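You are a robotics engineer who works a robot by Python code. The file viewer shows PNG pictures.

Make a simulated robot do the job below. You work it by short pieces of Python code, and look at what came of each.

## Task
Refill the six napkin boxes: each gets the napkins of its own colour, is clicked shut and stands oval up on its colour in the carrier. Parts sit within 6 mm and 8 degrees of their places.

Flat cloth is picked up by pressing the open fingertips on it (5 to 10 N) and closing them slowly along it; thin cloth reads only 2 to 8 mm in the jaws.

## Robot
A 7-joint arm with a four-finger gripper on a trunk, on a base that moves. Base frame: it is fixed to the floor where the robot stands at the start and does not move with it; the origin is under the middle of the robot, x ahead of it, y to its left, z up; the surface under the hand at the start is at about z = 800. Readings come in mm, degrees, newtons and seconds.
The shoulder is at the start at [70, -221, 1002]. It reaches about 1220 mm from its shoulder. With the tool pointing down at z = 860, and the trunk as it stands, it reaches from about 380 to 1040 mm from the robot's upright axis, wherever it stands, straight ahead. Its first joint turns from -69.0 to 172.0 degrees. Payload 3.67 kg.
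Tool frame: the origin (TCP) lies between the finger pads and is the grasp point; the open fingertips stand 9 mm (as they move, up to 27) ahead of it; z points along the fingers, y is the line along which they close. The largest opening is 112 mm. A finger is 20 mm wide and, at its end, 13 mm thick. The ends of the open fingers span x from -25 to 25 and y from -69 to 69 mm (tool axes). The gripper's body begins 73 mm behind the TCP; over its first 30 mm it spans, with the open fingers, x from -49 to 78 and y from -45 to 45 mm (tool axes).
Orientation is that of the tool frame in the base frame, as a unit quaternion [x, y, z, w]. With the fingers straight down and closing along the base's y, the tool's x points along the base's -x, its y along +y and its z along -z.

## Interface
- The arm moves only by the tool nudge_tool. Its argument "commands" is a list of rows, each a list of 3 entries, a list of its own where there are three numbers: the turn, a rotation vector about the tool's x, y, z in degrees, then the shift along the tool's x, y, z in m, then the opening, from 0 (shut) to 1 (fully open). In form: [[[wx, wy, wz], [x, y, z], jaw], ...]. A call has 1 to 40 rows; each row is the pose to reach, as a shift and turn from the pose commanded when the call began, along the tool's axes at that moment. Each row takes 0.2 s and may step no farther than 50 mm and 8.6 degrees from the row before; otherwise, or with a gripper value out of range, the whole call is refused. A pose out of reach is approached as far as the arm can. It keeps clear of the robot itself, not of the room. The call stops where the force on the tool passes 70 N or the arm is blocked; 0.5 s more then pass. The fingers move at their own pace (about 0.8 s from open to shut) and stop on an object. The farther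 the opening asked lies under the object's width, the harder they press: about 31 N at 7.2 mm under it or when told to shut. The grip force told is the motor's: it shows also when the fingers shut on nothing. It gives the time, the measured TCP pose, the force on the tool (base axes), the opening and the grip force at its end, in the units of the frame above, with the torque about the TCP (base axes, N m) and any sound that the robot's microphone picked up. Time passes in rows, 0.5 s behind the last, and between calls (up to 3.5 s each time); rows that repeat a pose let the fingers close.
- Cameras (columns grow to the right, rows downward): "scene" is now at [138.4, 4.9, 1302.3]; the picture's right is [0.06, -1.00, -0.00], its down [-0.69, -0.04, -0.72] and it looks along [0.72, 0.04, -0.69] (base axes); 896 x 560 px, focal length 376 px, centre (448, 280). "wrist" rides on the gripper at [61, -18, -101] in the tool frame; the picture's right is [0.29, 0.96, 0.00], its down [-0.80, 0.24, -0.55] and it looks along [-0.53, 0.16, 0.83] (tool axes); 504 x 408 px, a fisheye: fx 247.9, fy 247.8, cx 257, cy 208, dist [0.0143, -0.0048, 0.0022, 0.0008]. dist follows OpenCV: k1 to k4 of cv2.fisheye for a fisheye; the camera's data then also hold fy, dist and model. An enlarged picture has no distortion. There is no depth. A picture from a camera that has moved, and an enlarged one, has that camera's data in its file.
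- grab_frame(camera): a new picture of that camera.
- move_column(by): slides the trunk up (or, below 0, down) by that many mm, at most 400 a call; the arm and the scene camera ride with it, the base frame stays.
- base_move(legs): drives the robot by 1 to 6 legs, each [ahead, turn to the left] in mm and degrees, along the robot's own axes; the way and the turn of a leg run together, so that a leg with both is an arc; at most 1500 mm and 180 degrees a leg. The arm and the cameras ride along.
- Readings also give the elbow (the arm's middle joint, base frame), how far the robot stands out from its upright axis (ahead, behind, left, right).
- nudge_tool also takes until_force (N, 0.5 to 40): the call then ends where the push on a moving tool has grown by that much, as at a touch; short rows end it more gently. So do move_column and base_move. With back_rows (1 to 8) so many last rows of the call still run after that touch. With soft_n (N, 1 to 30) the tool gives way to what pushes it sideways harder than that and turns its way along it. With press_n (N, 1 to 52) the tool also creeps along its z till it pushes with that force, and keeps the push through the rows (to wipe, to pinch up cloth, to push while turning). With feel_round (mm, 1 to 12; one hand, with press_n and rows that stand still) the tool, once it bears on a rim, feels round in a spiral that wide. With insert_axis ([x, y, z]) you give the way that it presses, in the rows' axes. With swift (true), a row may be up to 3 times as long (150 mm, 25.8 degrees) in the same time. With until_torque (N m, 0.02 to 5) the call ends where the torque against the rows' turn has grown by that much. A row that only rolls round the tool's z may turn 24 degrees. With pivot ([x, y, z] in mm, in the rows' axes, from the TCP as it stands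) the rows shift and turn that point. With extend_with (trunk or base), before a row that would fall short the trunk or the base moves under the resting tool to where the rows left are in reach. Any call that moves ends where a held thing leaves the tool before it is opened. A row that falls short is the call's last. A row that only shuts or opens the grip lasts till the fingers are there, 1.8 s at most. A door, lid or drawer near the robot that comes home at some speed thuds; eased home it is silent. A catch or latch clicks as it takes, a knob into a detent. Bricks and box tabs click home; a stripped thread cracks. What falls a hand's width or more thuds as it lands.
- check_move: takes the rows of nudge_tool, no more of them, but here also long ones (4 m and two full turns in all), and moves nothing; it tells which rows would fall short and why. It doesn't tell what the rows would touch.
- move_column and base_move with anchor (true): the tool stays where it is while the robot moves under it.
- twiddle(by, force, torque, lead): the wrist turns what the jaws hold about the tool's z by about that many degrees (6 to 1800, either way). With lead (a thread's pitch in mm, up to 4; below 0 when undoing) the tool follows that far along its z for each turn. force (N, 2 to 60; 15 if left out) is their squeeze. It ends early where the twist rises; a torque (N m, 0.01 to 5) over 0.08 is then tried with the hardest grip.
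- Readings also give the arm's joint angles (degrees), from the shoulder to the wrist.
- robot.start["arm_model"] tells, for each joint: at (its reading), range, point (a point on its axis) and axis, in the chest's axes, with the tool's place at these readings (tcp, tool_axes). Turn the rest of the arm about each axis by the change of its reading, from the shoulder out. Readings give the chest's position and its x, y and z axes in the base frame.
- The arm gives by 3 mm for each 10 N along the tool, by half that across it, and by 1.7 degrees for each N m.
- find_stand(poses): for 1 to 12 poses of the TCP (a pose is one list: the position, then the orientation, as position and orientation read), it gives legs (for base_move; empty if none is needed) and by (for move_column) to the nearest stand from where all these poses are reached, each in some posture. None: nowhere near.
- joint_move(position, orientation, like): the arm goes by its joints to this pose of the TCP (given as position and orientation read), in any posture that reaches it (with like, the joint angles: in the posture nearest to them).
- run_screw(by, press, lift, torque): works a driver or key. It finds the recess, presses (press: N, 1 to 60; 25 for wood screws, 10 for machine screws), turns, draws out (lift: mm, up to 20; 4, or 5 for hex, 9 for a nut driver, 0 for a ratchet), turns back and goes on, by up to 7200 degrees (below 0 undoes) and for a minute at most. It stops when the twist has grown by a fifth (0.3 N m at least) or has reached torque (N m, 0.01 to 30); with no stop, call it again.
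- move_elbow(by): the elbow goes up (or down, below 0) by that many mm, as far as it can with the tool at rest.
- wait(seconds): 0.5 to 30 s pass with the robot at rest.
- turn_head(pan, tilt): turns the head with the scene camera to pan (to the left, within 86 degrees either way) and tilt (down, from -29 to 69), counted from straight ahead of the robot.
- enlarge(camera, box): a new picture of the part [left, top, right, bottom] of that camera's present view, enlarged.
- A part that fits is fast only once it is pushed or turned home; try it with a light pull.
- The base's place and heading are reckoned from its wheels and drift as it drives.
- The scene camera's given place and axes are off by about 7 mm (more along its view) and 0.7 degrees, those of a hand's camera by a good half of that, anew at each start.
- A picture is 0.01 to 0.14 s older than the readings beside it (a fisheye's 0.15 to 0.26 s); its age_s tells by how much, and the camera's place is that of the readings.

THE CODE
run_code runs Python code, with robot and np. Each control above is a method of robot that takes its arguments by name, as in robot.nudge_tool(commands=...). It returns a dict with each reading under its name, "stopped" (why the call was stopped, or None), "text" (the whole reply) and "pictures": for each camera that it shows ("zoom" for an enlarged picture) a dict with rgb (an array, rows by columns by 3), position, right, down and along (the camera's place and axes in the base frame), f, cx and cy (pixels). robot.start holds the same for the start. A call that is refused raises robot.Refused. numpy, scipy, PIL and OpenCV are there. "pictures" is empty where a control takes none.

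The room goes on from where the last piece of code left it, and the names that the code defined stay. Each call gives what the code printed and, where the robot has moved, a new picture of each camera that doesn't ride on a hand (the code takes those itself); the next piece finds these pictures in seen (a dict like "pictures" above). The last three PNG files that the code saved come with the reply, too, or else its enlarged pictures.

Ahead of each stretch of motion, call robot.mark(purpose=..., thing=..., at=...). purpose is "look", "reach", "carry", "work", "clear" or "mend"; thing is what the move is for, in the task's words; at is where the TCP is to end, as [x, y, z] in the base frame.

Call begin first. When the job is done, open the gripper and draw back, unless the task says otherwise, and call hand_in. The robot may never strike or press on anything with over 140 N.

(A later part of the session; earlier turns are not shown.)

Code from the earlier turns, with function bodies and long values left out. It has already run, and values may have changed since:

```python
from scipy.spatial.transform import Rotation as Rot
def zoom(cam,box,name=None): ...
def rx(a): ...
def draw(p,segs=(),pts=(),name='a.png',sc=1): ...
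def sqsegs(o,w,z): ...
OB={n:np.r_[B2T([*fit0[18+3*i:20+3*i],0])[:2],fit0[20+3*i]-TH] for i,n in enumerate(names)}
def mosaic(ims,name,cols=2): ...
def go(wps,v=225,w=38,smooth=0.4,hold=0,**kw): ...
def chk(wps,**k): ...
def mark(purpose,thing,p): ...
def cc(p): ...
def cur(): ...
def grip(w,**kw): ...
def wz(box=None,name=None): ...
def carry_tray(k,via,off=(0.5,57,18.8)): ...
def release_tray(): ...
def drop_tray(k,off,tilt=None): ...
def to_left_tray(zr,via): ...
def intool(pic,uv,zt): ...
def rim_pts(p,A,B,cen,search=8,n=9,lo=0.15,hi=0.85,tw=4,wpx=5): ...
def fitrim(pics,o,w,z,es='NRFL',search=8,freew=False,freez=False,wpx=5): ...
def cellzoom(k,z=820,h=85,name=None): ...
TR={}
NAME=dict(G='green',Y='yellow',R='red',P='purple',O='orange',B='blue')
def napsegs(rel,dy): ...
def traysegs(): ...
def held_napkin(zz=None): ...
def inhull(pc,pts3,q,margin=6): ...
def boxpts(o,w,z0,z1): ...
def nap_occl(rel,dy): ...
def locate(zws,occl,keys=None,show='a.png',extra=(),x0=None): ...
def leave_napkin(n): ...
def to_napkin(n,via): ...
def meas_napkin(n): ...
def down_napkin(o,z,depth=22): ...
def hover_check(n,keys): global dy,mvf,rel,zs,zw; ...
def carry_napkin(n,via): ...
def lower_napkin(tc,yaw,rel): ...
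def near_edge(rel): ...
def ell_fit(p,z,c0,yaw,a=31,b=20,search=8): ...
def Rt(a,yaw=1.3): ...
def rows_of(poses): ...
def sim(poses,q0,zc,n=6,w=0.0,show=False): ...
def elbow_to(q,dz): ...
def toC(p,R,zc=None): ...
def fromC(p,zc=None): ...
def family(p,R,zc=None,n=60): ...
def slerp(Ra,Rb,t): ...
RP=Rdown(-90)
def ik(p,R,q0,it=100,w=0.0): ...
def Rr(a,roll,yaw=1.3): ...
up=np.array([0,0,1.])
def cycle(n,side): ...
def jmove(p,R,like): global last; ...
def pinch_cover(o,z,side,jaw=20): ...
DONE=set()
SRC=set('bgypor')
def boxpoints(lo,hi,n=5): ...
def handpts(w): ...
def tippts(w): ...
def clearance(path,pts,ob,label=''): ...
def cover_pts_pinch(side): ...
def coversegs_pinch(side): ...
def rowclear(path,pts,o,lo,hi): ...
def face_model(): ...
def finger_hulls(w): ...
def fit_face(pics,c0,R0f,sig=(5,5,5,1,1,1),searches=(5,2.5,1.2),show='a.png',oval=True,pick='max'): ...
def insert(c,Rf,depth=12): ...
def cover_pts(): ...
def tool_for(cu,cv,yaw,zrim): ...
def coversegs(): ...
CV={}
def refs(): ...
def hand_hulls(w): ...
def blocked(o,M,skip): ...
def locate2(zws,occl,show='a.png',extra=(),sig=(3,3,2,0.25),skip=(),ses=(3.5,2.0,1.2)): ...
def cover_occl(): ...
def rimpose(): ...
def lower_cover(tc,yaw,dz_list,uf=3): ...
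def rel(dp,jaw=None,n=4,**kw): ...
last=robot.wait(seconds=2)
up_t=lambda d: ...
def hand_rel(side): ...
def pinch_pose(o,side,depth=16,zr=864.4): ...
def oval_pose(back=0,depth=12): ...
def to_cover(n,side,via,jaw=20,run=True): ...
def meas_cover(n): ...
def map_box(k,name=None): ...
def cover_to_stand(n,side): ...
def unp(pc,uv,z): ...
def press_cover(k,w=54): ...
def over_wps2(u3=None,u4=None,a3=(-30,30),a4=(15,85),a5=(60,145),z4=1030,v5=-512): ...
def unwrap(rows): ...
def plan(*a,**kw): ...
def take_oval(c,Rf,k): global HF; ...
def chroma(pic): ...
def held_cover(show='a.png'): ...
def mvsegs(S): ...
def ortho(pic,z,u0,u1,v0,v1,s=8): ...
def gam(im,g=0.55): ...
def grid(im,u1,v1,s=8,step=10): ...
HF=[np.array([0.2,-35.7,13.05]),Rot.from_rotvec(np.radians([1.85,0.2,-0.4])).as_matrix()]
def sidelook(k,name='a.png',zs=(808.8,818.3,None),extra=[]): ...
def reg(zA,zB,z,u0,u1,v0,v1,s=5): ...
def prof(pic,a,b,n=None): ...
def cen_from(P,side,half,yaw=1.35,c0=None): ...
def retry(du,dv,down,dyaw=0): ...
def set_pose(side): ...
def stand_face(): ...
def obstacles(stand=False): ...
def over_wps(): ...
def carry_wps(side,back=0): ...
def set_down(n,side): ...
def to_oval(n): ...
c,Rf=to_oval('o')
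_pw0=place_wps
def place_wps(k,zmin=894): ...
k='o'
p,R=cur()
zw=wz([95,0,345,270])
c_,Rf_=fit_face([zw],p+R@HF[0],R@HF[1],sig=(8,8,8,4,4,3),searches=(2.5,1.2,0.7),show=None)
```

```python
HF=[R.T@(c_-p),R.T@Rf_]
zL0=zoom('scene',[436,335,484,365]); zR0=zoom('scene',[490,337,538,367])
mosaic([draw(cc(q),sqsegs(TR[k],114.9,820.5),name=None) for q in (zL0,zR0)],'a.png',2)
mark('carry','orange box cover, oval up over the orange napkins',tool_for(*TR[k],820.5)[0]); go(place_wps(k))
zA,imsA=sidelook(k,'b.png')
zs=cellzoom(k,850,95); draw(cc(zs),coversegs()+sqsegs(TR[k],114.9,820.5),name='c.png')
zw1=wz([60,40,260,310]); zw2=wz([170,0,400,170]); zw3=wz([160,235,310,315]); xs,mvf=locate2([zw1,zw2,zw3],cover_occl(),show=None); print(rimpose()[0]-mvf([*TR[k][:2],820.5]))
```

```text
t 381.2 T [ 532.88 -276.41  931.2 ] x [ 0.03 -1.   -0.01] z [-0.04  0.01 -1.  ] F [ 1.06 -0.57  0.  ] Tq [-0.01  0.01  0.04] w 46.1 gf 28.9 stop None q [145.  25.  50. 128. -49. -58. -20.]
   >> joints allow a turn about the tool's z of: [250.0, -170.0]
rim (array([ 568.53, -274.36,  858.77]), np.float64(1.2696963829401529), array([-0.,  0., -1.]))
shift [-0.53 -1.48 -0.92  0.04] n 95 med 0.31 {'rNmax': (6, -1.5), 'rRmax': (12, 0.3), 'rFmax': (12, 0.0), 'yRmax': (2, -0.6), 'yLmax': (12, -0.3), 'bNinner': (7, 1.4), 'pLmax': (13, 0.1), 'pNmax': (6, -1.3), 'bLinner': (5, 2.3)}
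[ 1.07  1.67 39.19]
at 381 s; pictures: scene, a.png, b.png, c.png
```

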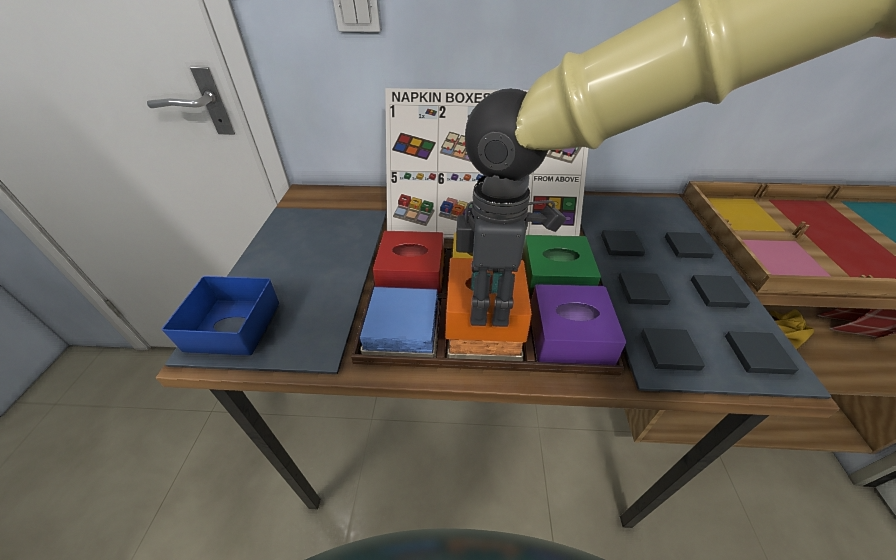

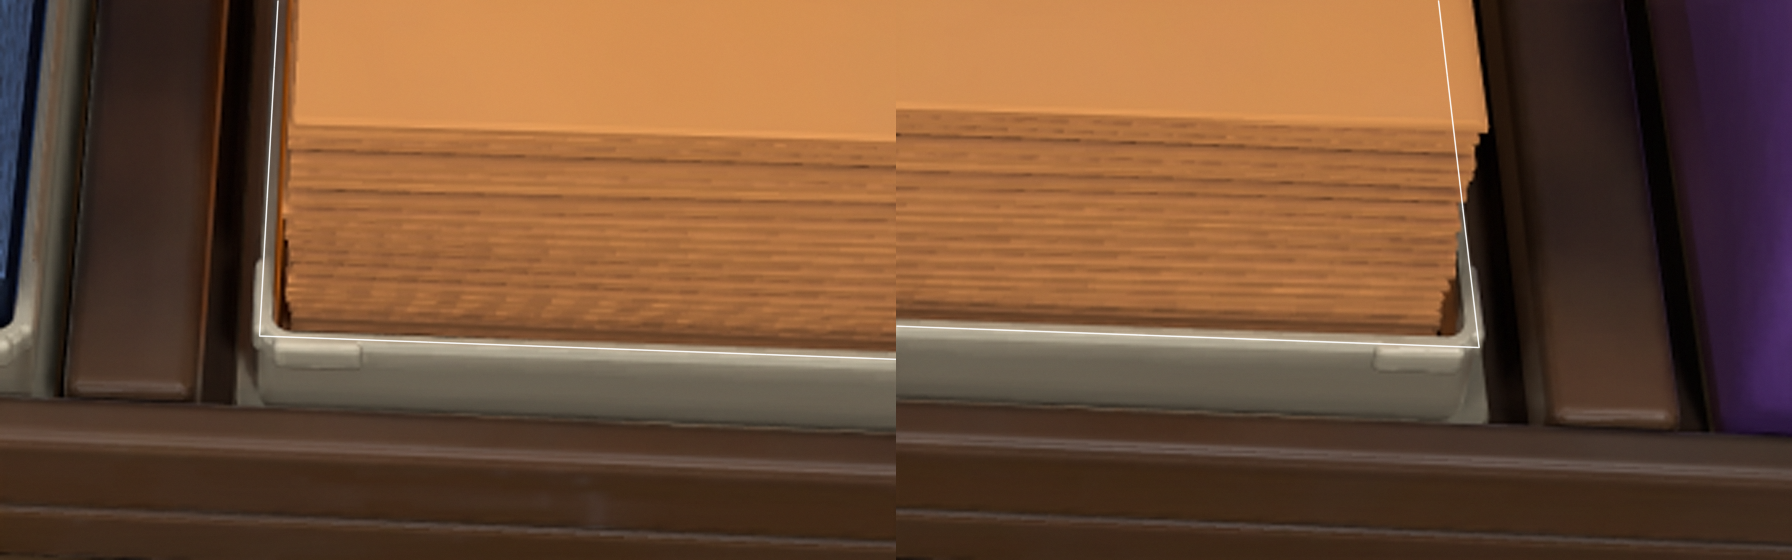

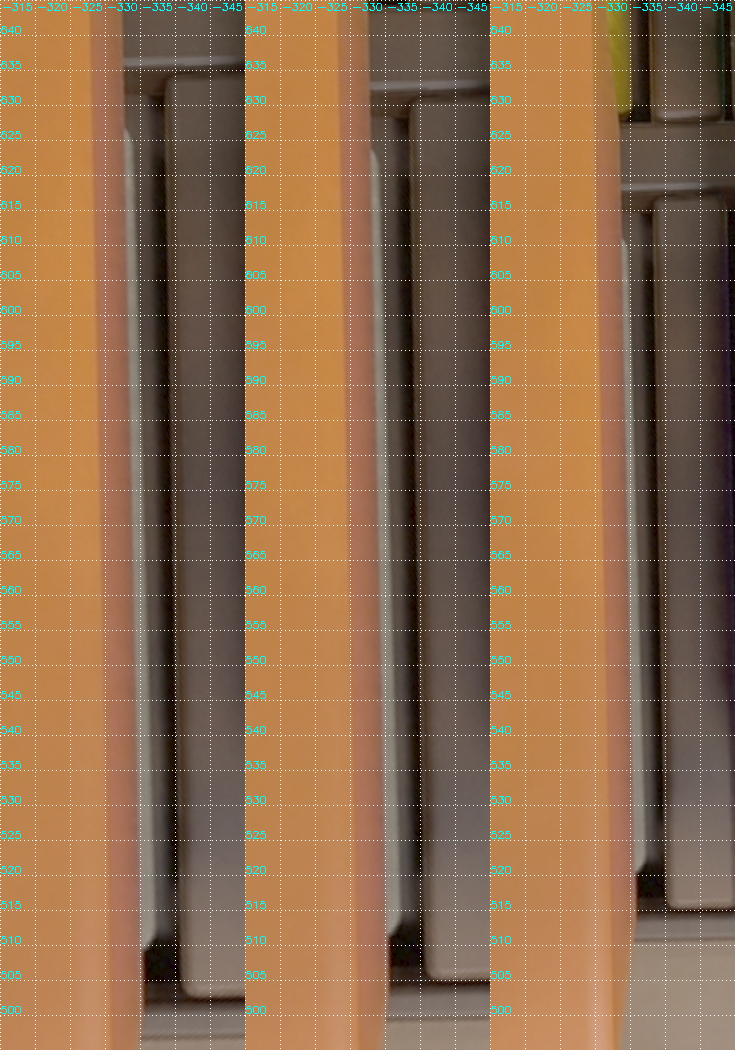

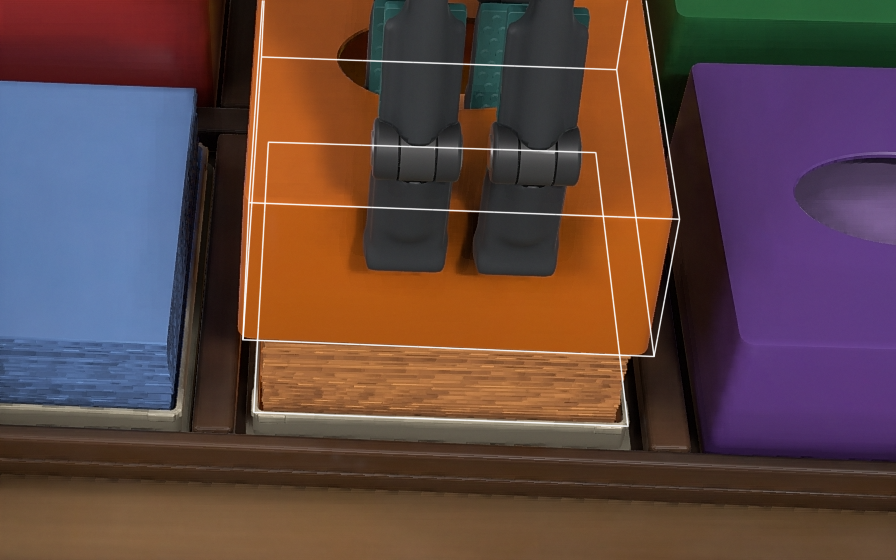

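```python
tc=np.array([568.53-1.4,-274.36-1.3,820.5]); yw=1.45
lower_cover(tc,yw,[(33,12),(25,20),(2.0,25)])
zB,imsB=sidelook(k,zs=(818.3,None),extra=[imsA[0],imsA[1]])
zL=zoom('scene',[436,335,484,365]); zR=zoom('scene',[490,337,538,367])
mosaic([draw(cc(q),coversegs()+sqsegs(TR[k],114.9,820.5),name=None) for q in (zL,zR)],'b.png',2)
zw1=wz([60,40,260,310]); zw2=wz([170,0,400,170]); zw3=wz([160,235,310,315]); xs,mvf=locate2([zw1,zw2,zw3],cover_occl(),show=None); print(rimpose()[0]-mvf([*TR[k][:2],820.5]))
```

```text
t 383.6 T [ 531.06 -277.58  892.4 ] x [ 0.04 -1.   -0.  ] z [-0.04  0.   -1.  ] F [ 0.33 -0.25 -1.3 ] Tq [ 0.02  0.01 -0.04] w 46.1 gf 28.9 stop None q [143.  24.  49. 129. -52. -55. -18.]
   >> joints allow a turn about the tool's z of: [190.0, -170.0]
rim over base rim [-1.02  0.56 -0.05] (np.float64(1.7876422710351796), array([-0., -0., -1.]))
rim (array([ 566.11, -275.1 ,  820.45]), np.float64(1.7876422710351796), array([-0., -0., -1.]))
shift [-0.11 -1.35 -1.08  0.06] n 66 med 0.13 {'rNmax': (8, -0.3), 'yNmax': (13, 0.0), 'bNinner': (9, -0.1), 'bFinner': (5, -0.9), 'pLmax': (11, 0.0), 'pNmax': (2, -4.7)}
[-1.78  0.79  1.03]
at 384 s; pictures: scene, a.png, b.png
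```

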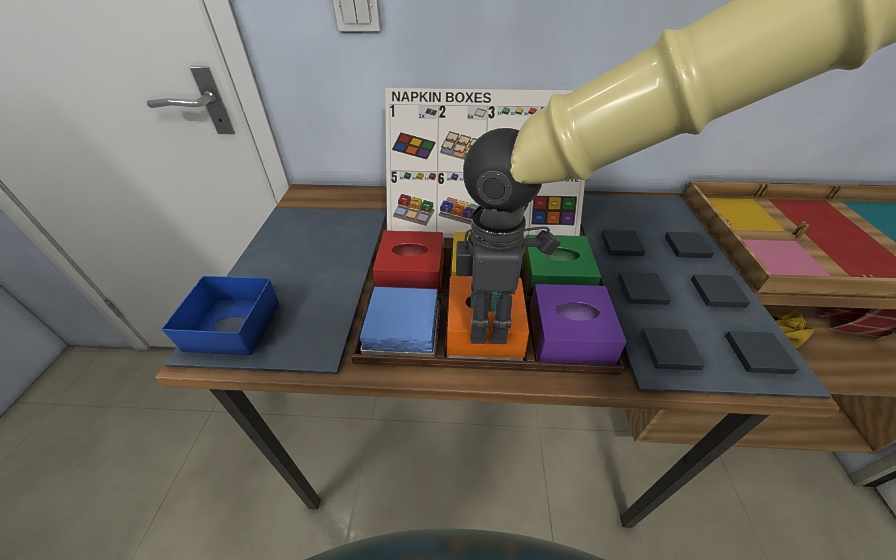

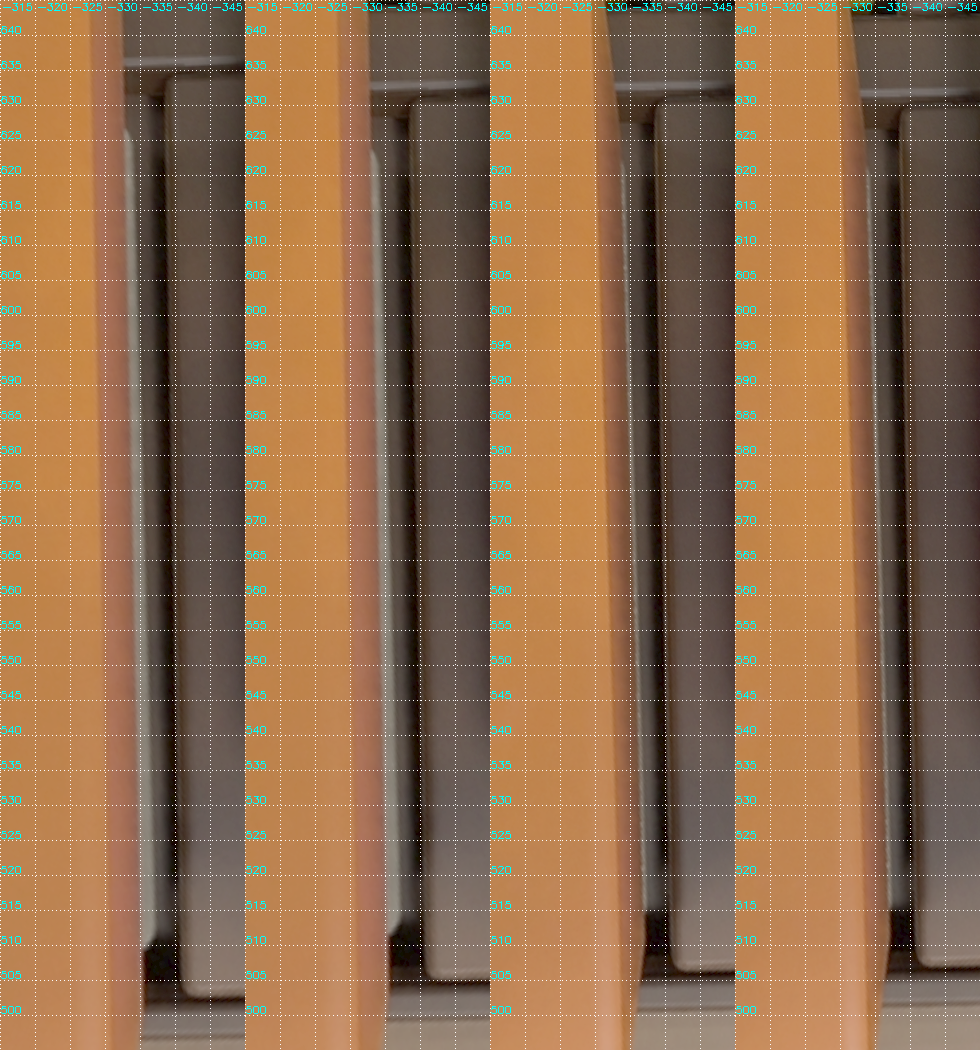

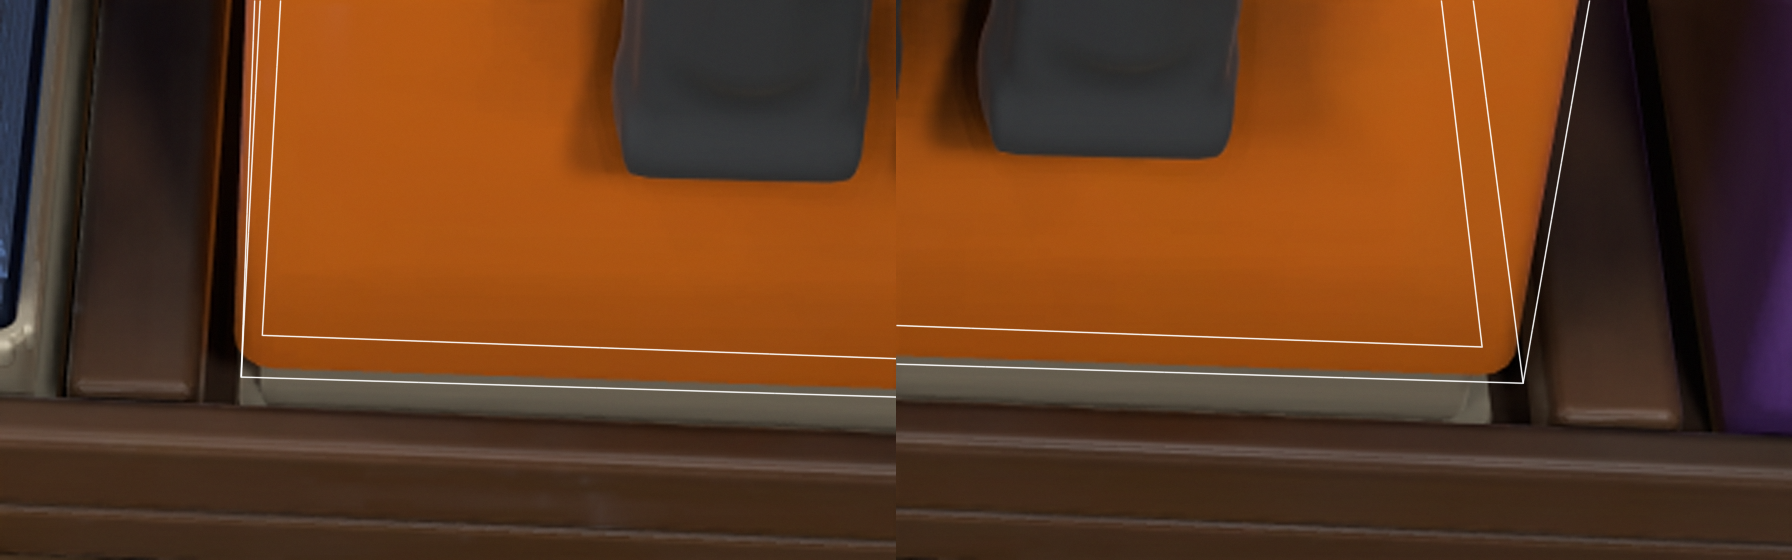

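```python
print(prof(zL0,(200,392),(300,392))); print(prof(zR0,(540,410),(620,410)))
print(prof(zL,(200,392),(300,392))); print(prof(zR,(540,410),(620,410)))
print('cover L',prof(zL,(215,325),(260,325)),'cover R',prof(zR,(600,335),(650,335)))
for x in (400,800): print('N',x,prof(zL,(x,350),(x,410)),prof(zL0,(x,315),(x,380)))
for x in (100,420): print('N',x,prof(zR,(x,340),(x,400)),prof(zR0,(x,305),(x,370)))
```

```text
[([202.0, 392.0], np.float64(11.2)), ([236.0, 392.0], np.float64(17.8)), ([253.0, 392.0], np.float64(1.9))]
[([561.0, 410.0], np.float64(2.8)), ([566.0, 410.0], np.float64(1.8)), ([592.0, 410.0], np.float64(27.0)), ([606.0, 410.0], np.float64(1.9))]
[([204.0, 392.0], np.float64(11.0)), ([239.0, 392.0], np.float64(18.0)), ([258.0, 392.0], np.float64(4.8)), ([263.0, 392.0], np.float64(2.3))]
[([564.0, 410.0], np.float64(3.2)), ([568.0, 410.0], np.float64(1.9)), ([595.0, 410.0], np.float64(25.4)), ([610.0, 410.0], np.float64(1.8))]
cover L [([235.0, 325.0], np.float64(22.7)), ([241.0, 325.0], np.float64(4.0)), ([249.0, 325.0], np.float64(2.9))] cover R [([613.0, 335.0], np.float64(3.5)), ([622.0, 335.0], np.float64(22.0)), ([627.0, 335.0], np.float64(3.6)), ([643.0, 335.0], np.float64(2.8))]
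N 400 [([400.0, 373.0], np.float64(17.4)), ([400.0, 394.0], np.float64(1.5)), ([400.0, 407.0], np.float64(8.0))] [([400.0, 322.0], np.float64(8.9)), ([400.0, 327.0], np.float64(3.7)), ([400.0, 332.0], np.float64(4.1)), ([400.0, 336.0], np.float64(30.6)), ([400.0, 344.0], np.float64(8.2)), ([400.0, 348.0], np.float64(5.1)), ([400.0, 354.0], np.float64(12.8)), ([400.0, 364.0], np.float64(3.2)), ([400.0, 367.0], np.float64(3.8))]
N 800 [([800.0, 386.0], np.float64(16.1))] [([800.0, 317.0], np.float64(4.0)), ([800.0, 321.0], np.float64(4.1)), ([800.0, 328.0], np.float64(9.6)), ([800.0, 333.0], np.float64(2.4)), ([800.0, 338.0], np.float64(7.4)), ([800.0, 343.0], np.float64(2.4)), ([800.0, 349.0], np.float64(28.4)), ([800.0, 357.0], np.float64(10.3)), ([800.0, 361.0], np.float64(6.1)), ([800.0, 367.0], np.float64(12.5))]
N 100 [([100.0, 359.0], np.float64(15.3)), ([100.0, 387.0], np.float64(1.6)), ([100.0, 397.0], np.float64(6.0))] [([100.0, 308.0], np.float64(3.1)), ([100.0, 312.0], np.float64(11.6)), ([100.0, 323.0], np.float64(29.3)), ([100.0, 329.0], np.float64(8.1)), ([100.0, 334.0], np.float64(5.7)), ([100.0, 340.0], np.float64(13.4)), ([100.0, 348.0], np.float64(2.6)), ([100.0, 356.0], np.float64(2.7))]
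N 420 [([420.0, 370.0], np.float64(15.0))] [([420.0, 312.0], np.float64(8.8)), ([420.0, 321.0], np.float64(7.5)), ([420.0, 333.0], np.float64(29.0)), ([420.0, 340.0], np.float64(8.6)), ([420.0, 345.0], np.float64(4.4)), ([420.0, 351.0], np.float64(12.8)), ([420.0, 363.0], np.float64(2.7)), ([420.0, 367.0], np.float64(2.3))]
at 384 s; pictures: none, as the robot has not moved
```

```python
c0=TR['o']
def E(pic,uv,z,sd): return round(float(cen_from(unp(cc(pic),uv,z),sd,0,c0=c0)),2)
print('flange',E(zL,(239,392),808.8,'L'),E(zR,(595,410),808.8,'R'))
for zz in (820.5,822,823.5): print(zz,'cover',E(zL,(235,325),zz,'L'),E(zR,(622,335),zz,'R'),'N',[E(zL,(400,373),zz,'N'),E(zL,(800,386),zz,'N'),E(zR,(100,359),zz,'N'),E(zR,(420,370),zz,'N')])
print('rim inner',[E(zL0,(400,336),820.5,'N'),E(zL0,(800,349),820.5,'N'),E(zR0,(100,323),820.5,'N'),E(zR0,(420,333),820.5,'N')])
print('rim outer',[E(zL0,(400,354),820.5,'N'),E(zL0,(800,367),820.5,'N'),E(zR0,(100,340),820.5,'N'),E(zR0,(420,351),820.5,'N')])
print('rim sides',prof(zL0,(245,200),(290,200)),prof(zR0,(555,250),(595,250)))
```

```text
flange 59.74 -60.07
820.5 cover 60.06 -61.16 N [-61.32, -61.05, -60.9, -60.75]
822 cover 60.0 -60.84 N [-62.38, -62.11, -61.95, -61.81]
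823.5 cover 59.94 -60.53 N [-63.44, -63.16, -63.01, -62.86]
rim inner [-56.92, -56.66, -56.64, -56.38]
rim outer [-59.03, -58.76, -58.62, -58.48]
rim sides [([258.0, 200.0], np.float64(2.4)), ([264.0, 200.0], np.float64(22.1)), ([277.0, 200.0], np.float64(16.8)), ([282.0, 200.0], np.float64(19.9))] [([560.0, 250.0], np.float64(12.4)), ([567.0, 250.0], np.float64(3.5)), ([573.0, 250.0], np.float64(24.1)), ([589.0, 250.0], np.float64(3.9))]
at 384 s; pictures: none, as the robot has not moved
```

```python
p,R=cur(); mark('work','orange box cover, down onto its base',p+[1,0,-12])
go([(p+[1.0,0,0],None,None,4),(p+[1.0,0,-12.3],None,None,10)],smooth=0.2,until_force=6); print(rimpose())
zL=zoom('scene',[436,335,484,365]); zR=zoom('scene',[490,337,538,367])
mosaic([draw(cc(q),coversegs()+sqsegs(TR[k],114.9,820.5),name=None) for q in (zL,zR)],'b.png',2)
```

```text
t 385.7 T [ 531.37 -276.63  881.2 ] x [ 0.04 -1.   -0.  ] z [-0.04  0.   -1.  ] F [ 0.21  1.98 -0.3 ] Tq [0.06 0.05 0.02] w 46.1 gf 28.5 stop None q [142.  23.  48. 129. -53. -53. -18.]
   >> joints allow a turn about the tool's z of: [200.0, -170.0]
(array([ 566.42, -274.28,  809.13]), np.float64(1.9425003593656225), array([-0.,  0., -1.]))
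at 386 s; pictures: scene, b.png
```

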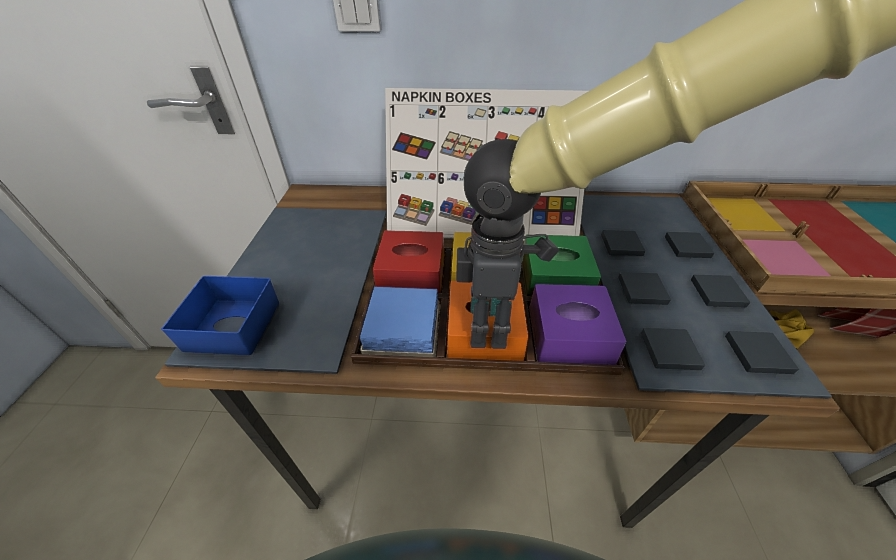

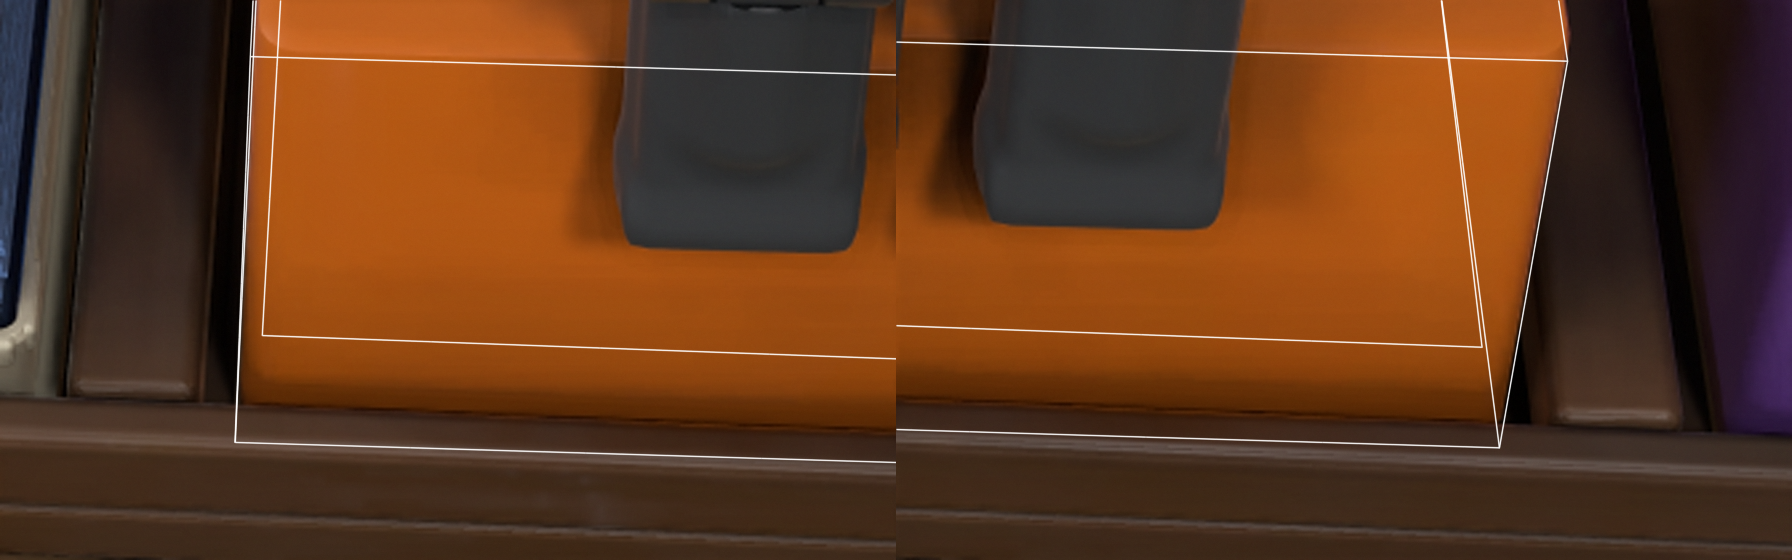

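```python
ok=press_cover('o'); print(ok)
if ok:
    DONE.add('o'); CV['o']=np.array([567.4,-274.7,1.6])
    n='b'; side=-1
    p,R=cur(); pp,Rp=pinch_pose(OB[n],side); print(pp)
    via=[((530,-60,950),rx(18)@RP,30)]
    wps=[(p+up*22,None,None,70),(np.r_[p[:2],935],None,None,160)]+via+[(pp+[0,-18,62],Rp,20)]
    rows,path=plan(wps); ob=obstacles()
    clearance(path[2:],tippts(30),ob,'tips'); clearance(path,handpts(30),ob,'hand'); chk(wps+[(pp,None,None)])
```

```text
t 386.3 T [ 531.56 -276.93  881.1 ] x [ 0.04 -1.   -0.  ] z [-0.04  0.   -1.  ] F [ 0.64 -0.28 -1.  ] Tq [-0.01  0.01  0.  ] w 56.2 gf 0.0 stop None q [142.  23.  48. 129. -53. -53. -18.]
   >> mean force: [-0.1, 0.07, -0.16]
   >> joints allow a turn about the tool's z of: [200.0, -170.0]
t 387.9 T [ 565.84 -275.59  899.1 ] x [ 0.03 -1.    0.  ] z [ 0.  0. -1.] F [-0.37  0.16  0.6 ] Tq [-0.01 -0.04 -0.02] w 53.7 gf 0.1 stop None q [142.  23.  48. 126. -54. -55. -19.]
   >> joints allow a turn about the tool's z of: [200.0, -170.0]
t 390.3 T [ 568.44 -274.86  893.7 ] x [ 0.03 -1.    0.  ] z [ 0. -0. -1.] F [1.68 0.36 6.4 ] Tq [0.03 0.09 0.03] w 53.7 gf 0.2 stop stopped in row 9: the force on the tool changed by as much as was asked; the commanded pose now lies on the row's line, as far along as the tool got q [142.  23.  48. 125. -54. -55. -19.]
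   >> joints allow a turn about the tool's z of: [200.0, -170.0]
   >> heard: snap
   >> stopped in row 9: the force on the tool changed by as much as was asked; the commanded pose now lies on the row's line, as far along as the tool got
True
[493.09 139.08 869.78]
tips 12 [(28, 0, 'cell o'), (31, 11, 'cover b'), (59, 0, 'cell y'), (61, 3, 'cell b')]
hand 14 [(45, 0, 'cell o'), (62, 0, 'cell y'), (66, 13, 'cover b'), (73, 0, 'cell p')]
15 rows; every row is in reach
at 390 s; pictures: scene
```

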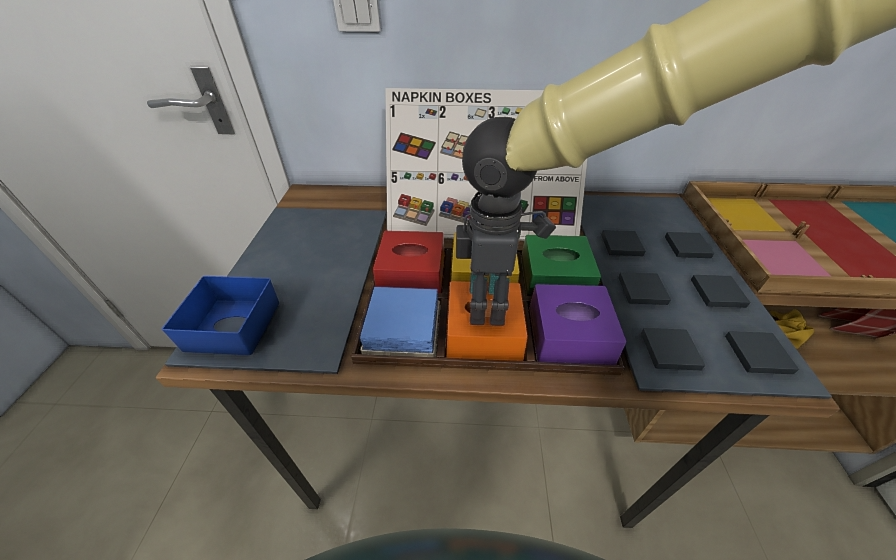

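```python
side=1
p,R=cur(); pp,Rp=pinch_pose(OB['b'],side); print(pp)
via=[((590,-60,950),rx(18)@RP,30)]
wps=[(p+up*22,None,None,70),(np.r_[p[:2],935],None,None,160)]+via+[(pp+[0,-18,62],Rp,20)]
ps_,Rs=set_pose(side); a=pp+up*90; b=ps_+up*50
allw=wps+[(pp,None,None),(a,None,None),((a*0.6+b*0.4)*[1,1,0]+up*1000,slerp(Rp,Rs,0.4),None),(b+[0,25,8],slerp(Rp,Rs,0.93),None),(ps_,Rs,None)]
rows,_=plan(allw); txt=robot.check_move(commands=rows[-40:] if len(rows)>40 else rows)['text']; print(len(rows),txt)
if 'every row' in txt:
    to_cover('b',side,via); o,z=meas_cover('b'); map_box('o','b.png')
```

```text
[611.37 140.75 869.78]
30 every row is in reach
tips 12 [(28, 0, 'cell o'), (31, 11, 'cover b'), (54, 6, 'cell r'), (58, 0, 'cell y')]
hand 14 [(45, 0, 'cell o'), (62, 0, 'cell y'), (66, 13, 'cover b'), (73, 0, 'cell p')]
t 393.5 T [611.24 122.75 931.  ] x [-0.   -0.84 -0.54] z [-0.03  0.54 -0.84] F [ 0.65 -0.5  -0.2 ] Tq [ 0.01  0.02 -0.04] w 19.9 gf 0.0 stop None q [125.  -1.  66.  97. -44. -34. -15.]
   >> joints allow a turn about the tool's z of: [150.0, -170.0]
b [549.82 157.08   0.03] 862.5 0.55 model [552.03 153.81   0.81]
box o [ 566.83 -273.87    1.78] off cell [-0.79  1.37  0.64] 0.44
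at 393 s; pictures: scene, a.png, b.png
```

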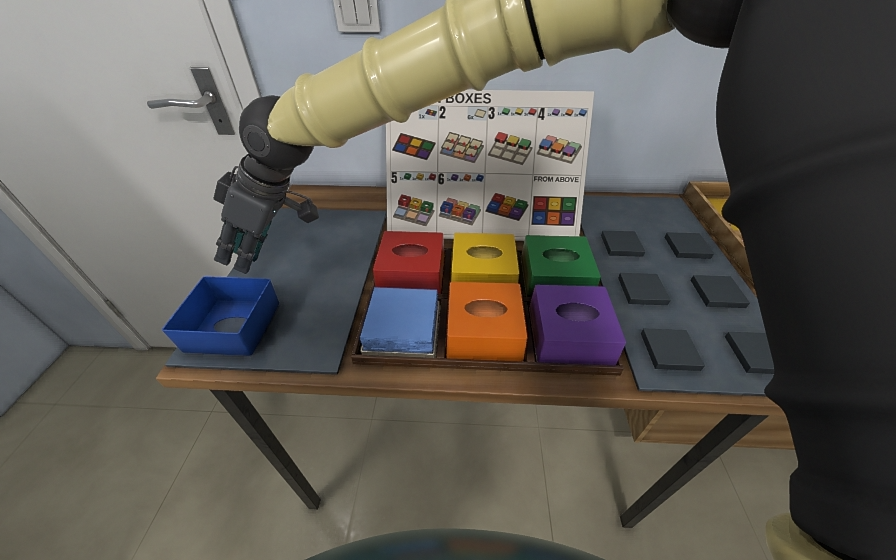

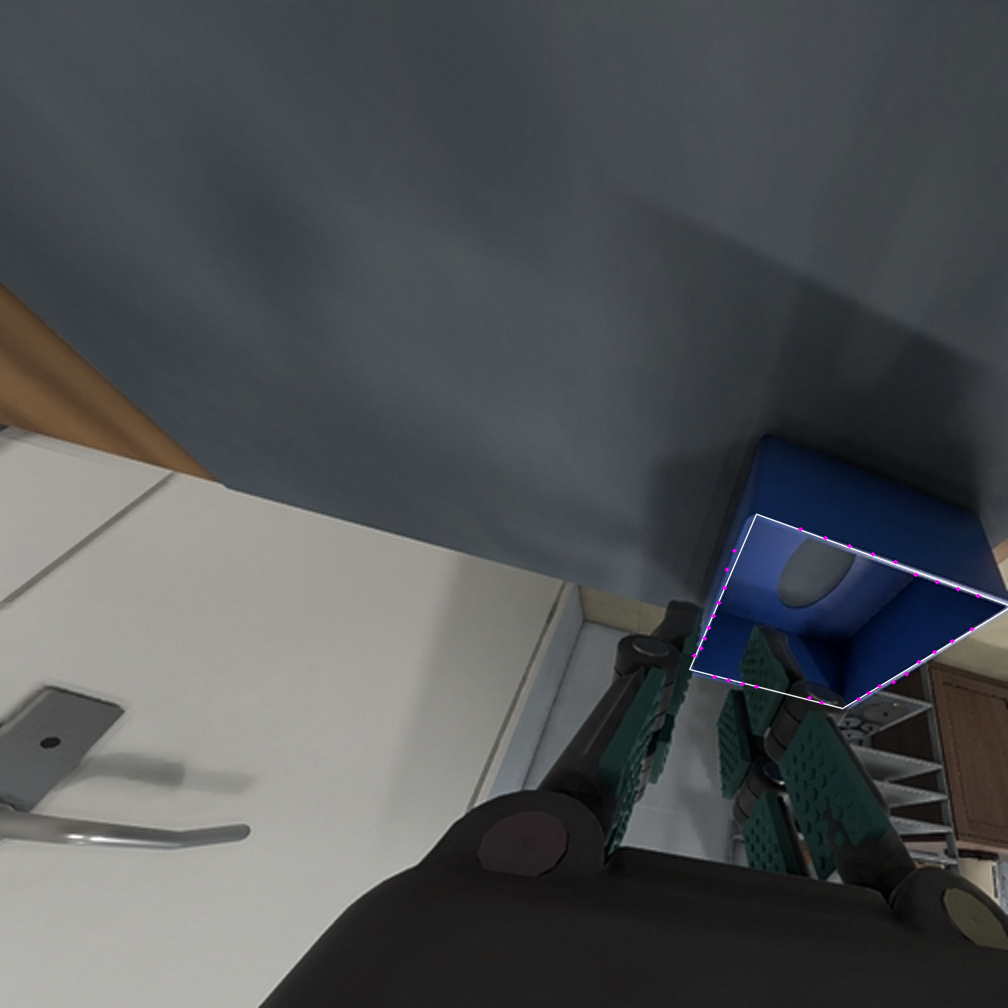

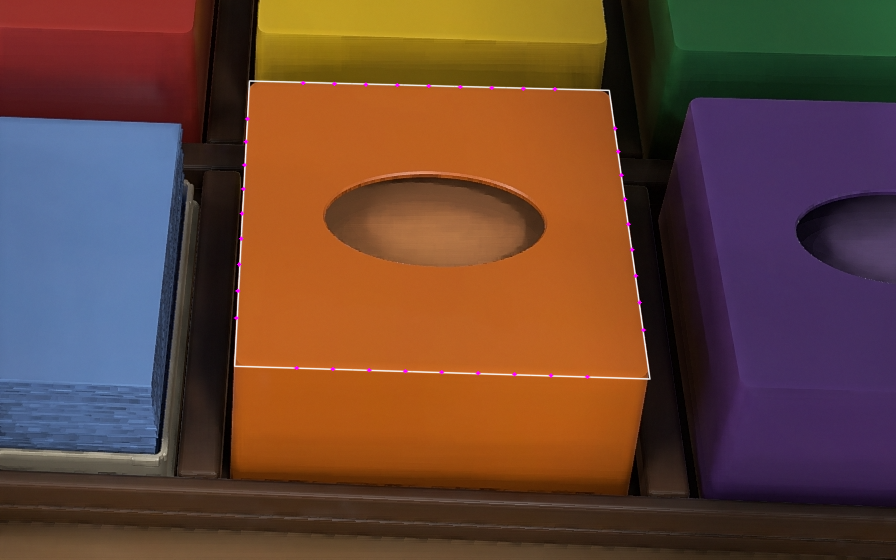

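```python
pinch_cover(np.array([550.7,155.8,0.5]),863.3,1)
SRC.discard('b'); wps=carry_wps(1); rows,path=plan(wps); txt=robot.check_move(commands=rows)['text']; print(txt)
clearance(path[3:],cover_pts_pinch(1),obstacles(),'cover'); clearance(path,handpts(2),obstacles(),'hand')
if 1<last['gripper_width']<4 and 'every row' in txt:
    mark('carry','blue box cover, onto its side for turning over',set_pose(1)[0]); go(wps)
    zs=zoom('scene',[480,200,720,360]); draw(cc(zs),coversegs_pinch(1),name='a.png')
```

```text
t 395.2 T [610.97 141.19 867.1 ] x [-0.01 -0.84 -0.55] z [-0.02  0.55 -0.84] F [-0.25 -0.33 -1.  ] Tq [-0.    0.02 -0.01] w 19.9 gf 0.1 stop None q [122.  -4.  63.  97. -47. -29. -13.]
   >> joints allow a turn about the tool's z of: [140.0, -170.0]
t 396.0 T [610.93 141.09 867.1 ] x [-0.01 -0.84 -0.55] z [-0.02  0.55 -0.84] F [-0.3 -0.2  0.1] Tq [ 0.02 -0.01  0.02] w 2.0 gf 26.5 stop None q [122.  -4.  62.  97. -47. -29. -13.]
   >> mean force: [0.1, 0.07, -0.01]
   >> joints allow a turn about the tool's z of: [140.0, -170.0]
every row is in reach
cover 17 [(7, 16, 'cell p'), (21, 16, 'cell g'), (36, 8, 'cell o'), (40, 7, 'cell r')]
hand 20 [(63, 0, 'table'), (70, 19, 'cell g'), (70, 19, 'cell p'), (73, 19, 'cell o')]
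t 400.5 T [ 627.82 -381.81  951.  ] x [-0.   -0.57  0.82] z [ 0.   -0.82 -0.57] F [ 0.35 -0.7  -1.4 ] Tq [ 0.01 -0.03  0.02] w 2.0 gf 26.7 stop None q [145.   2.  37. 115. -61. -92. -22.]
   >> joints allow a turn about the tool's z of: [90.0, -160.0]
at 400 s; pictures: scene, a.png
```

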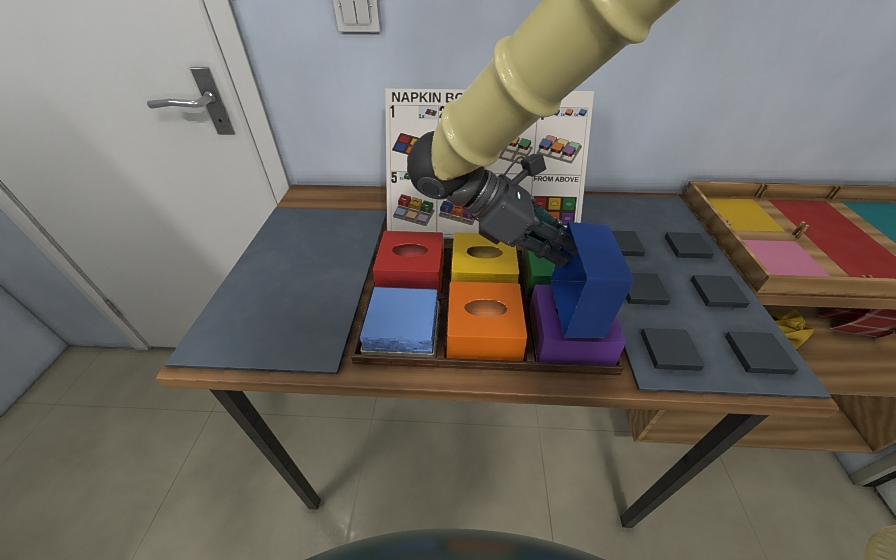

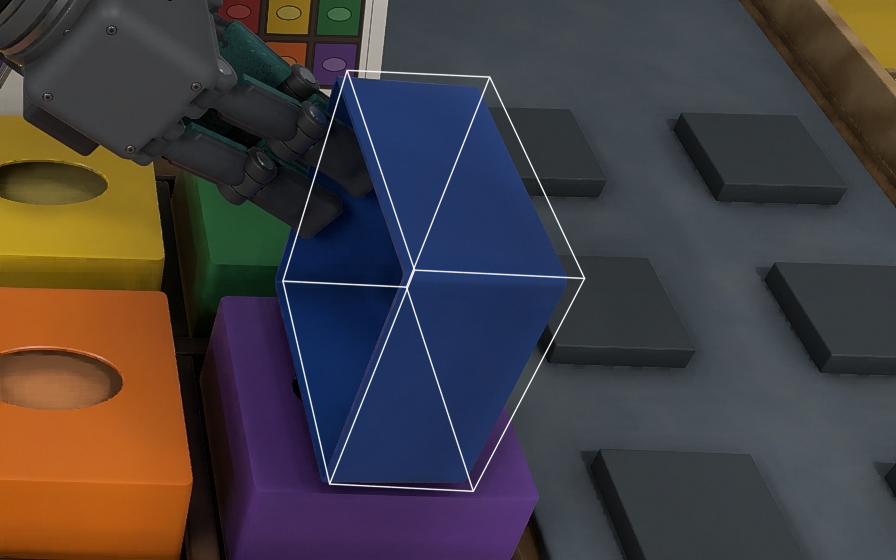

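```python
set_down('b',1)
```

```text
t 402.1 T [ 627.84 -382.04  941.6 ] x [ 0.01 -0.56  0.83] z [ 0.   -0.83 -0.56] F [-0.14 -0.81  1.9 ] Tq [0.   0.01 0.  ] w 2.0 gf 26.4 stop stopped in row 6: the force on the tool changed by as much as was asked; the commanded pose now lies on the row's line, as far along as the tool got q [144.   2.  36. 115. -61. -92. -21.]
   >> joints allow a turn about the tool's z of: [90.0, -160.0]
   >> stopped in row 6: the force on the tool changed by as much as was asked; the commanded pose now lies on the row's line, as far along as the tool got
t 402.7 T [ 627.56 -381.92  941.3 ] x [ 0.01 -0.56  0.83] z [ 0.   -0.83 -0.56] F [-0.67 -0.04  0.3 ] Tq [ 0.01 -0.01 -0.01] w 19.8 gf 0.2 stop None q [144.   2.  36. 115. -61. -92. -21.]
   >> mean force: [-0.06, -0.21, 0.28]
   >> joints allow a turn about the tool's z of: [90.0, -160.0]
tips 32 [(9, 31, 'standing'), (35, 31, 'cell p'), (39, 31, 'cell g'), (83, 0, 'cell o')]
hand 36 [(3, 0, 'standing'), (40, 35, 'cell p'), (43, 35, 'cell g'), (44, 35, 'pedestals')]
36 rows; every row is in reach
at 403 s; pictures: scene, a.png
```

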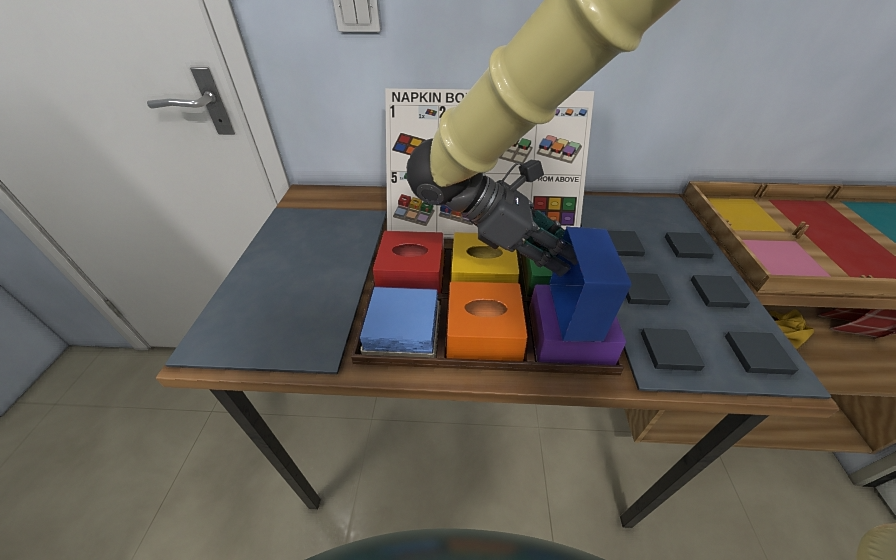

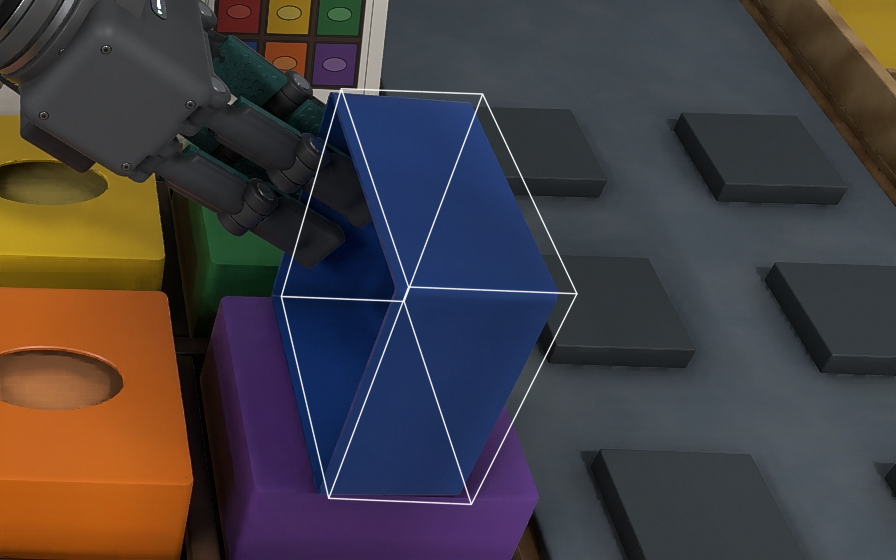

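```python
c,Rf=to_oval('b'); k='b'
zL0=zoom('scene',[348,332,396,362]); zR0=zoom('scene',[402,335,450,365])
mosaic([draw(cc(q),sqsegs(TR[k],114.9,820.5),name=None) for q in (zL0,zR0)],'b.png',2)
```

```text
t 410.4 T [ 604.63 -484.81  927.9 ] x [-0.   -0.03  1.  ] z [-0.    1.    0.03] F [ 0.16 -0.39  0.4 ] Tq [-0.01  0.03  0.01] w 59.9 gf 0.1 stop None q [140.  68.  19. 120.  28. -56.  54.]
   >> joints allow a turn about the tool's z of: [160.0, -250.0]
face shift [ 0.34 -0.07  1.08  0.17  0.15  0.21] n 67 med 0.12
at 410 s; pictures: scene, a.png, b.png
```

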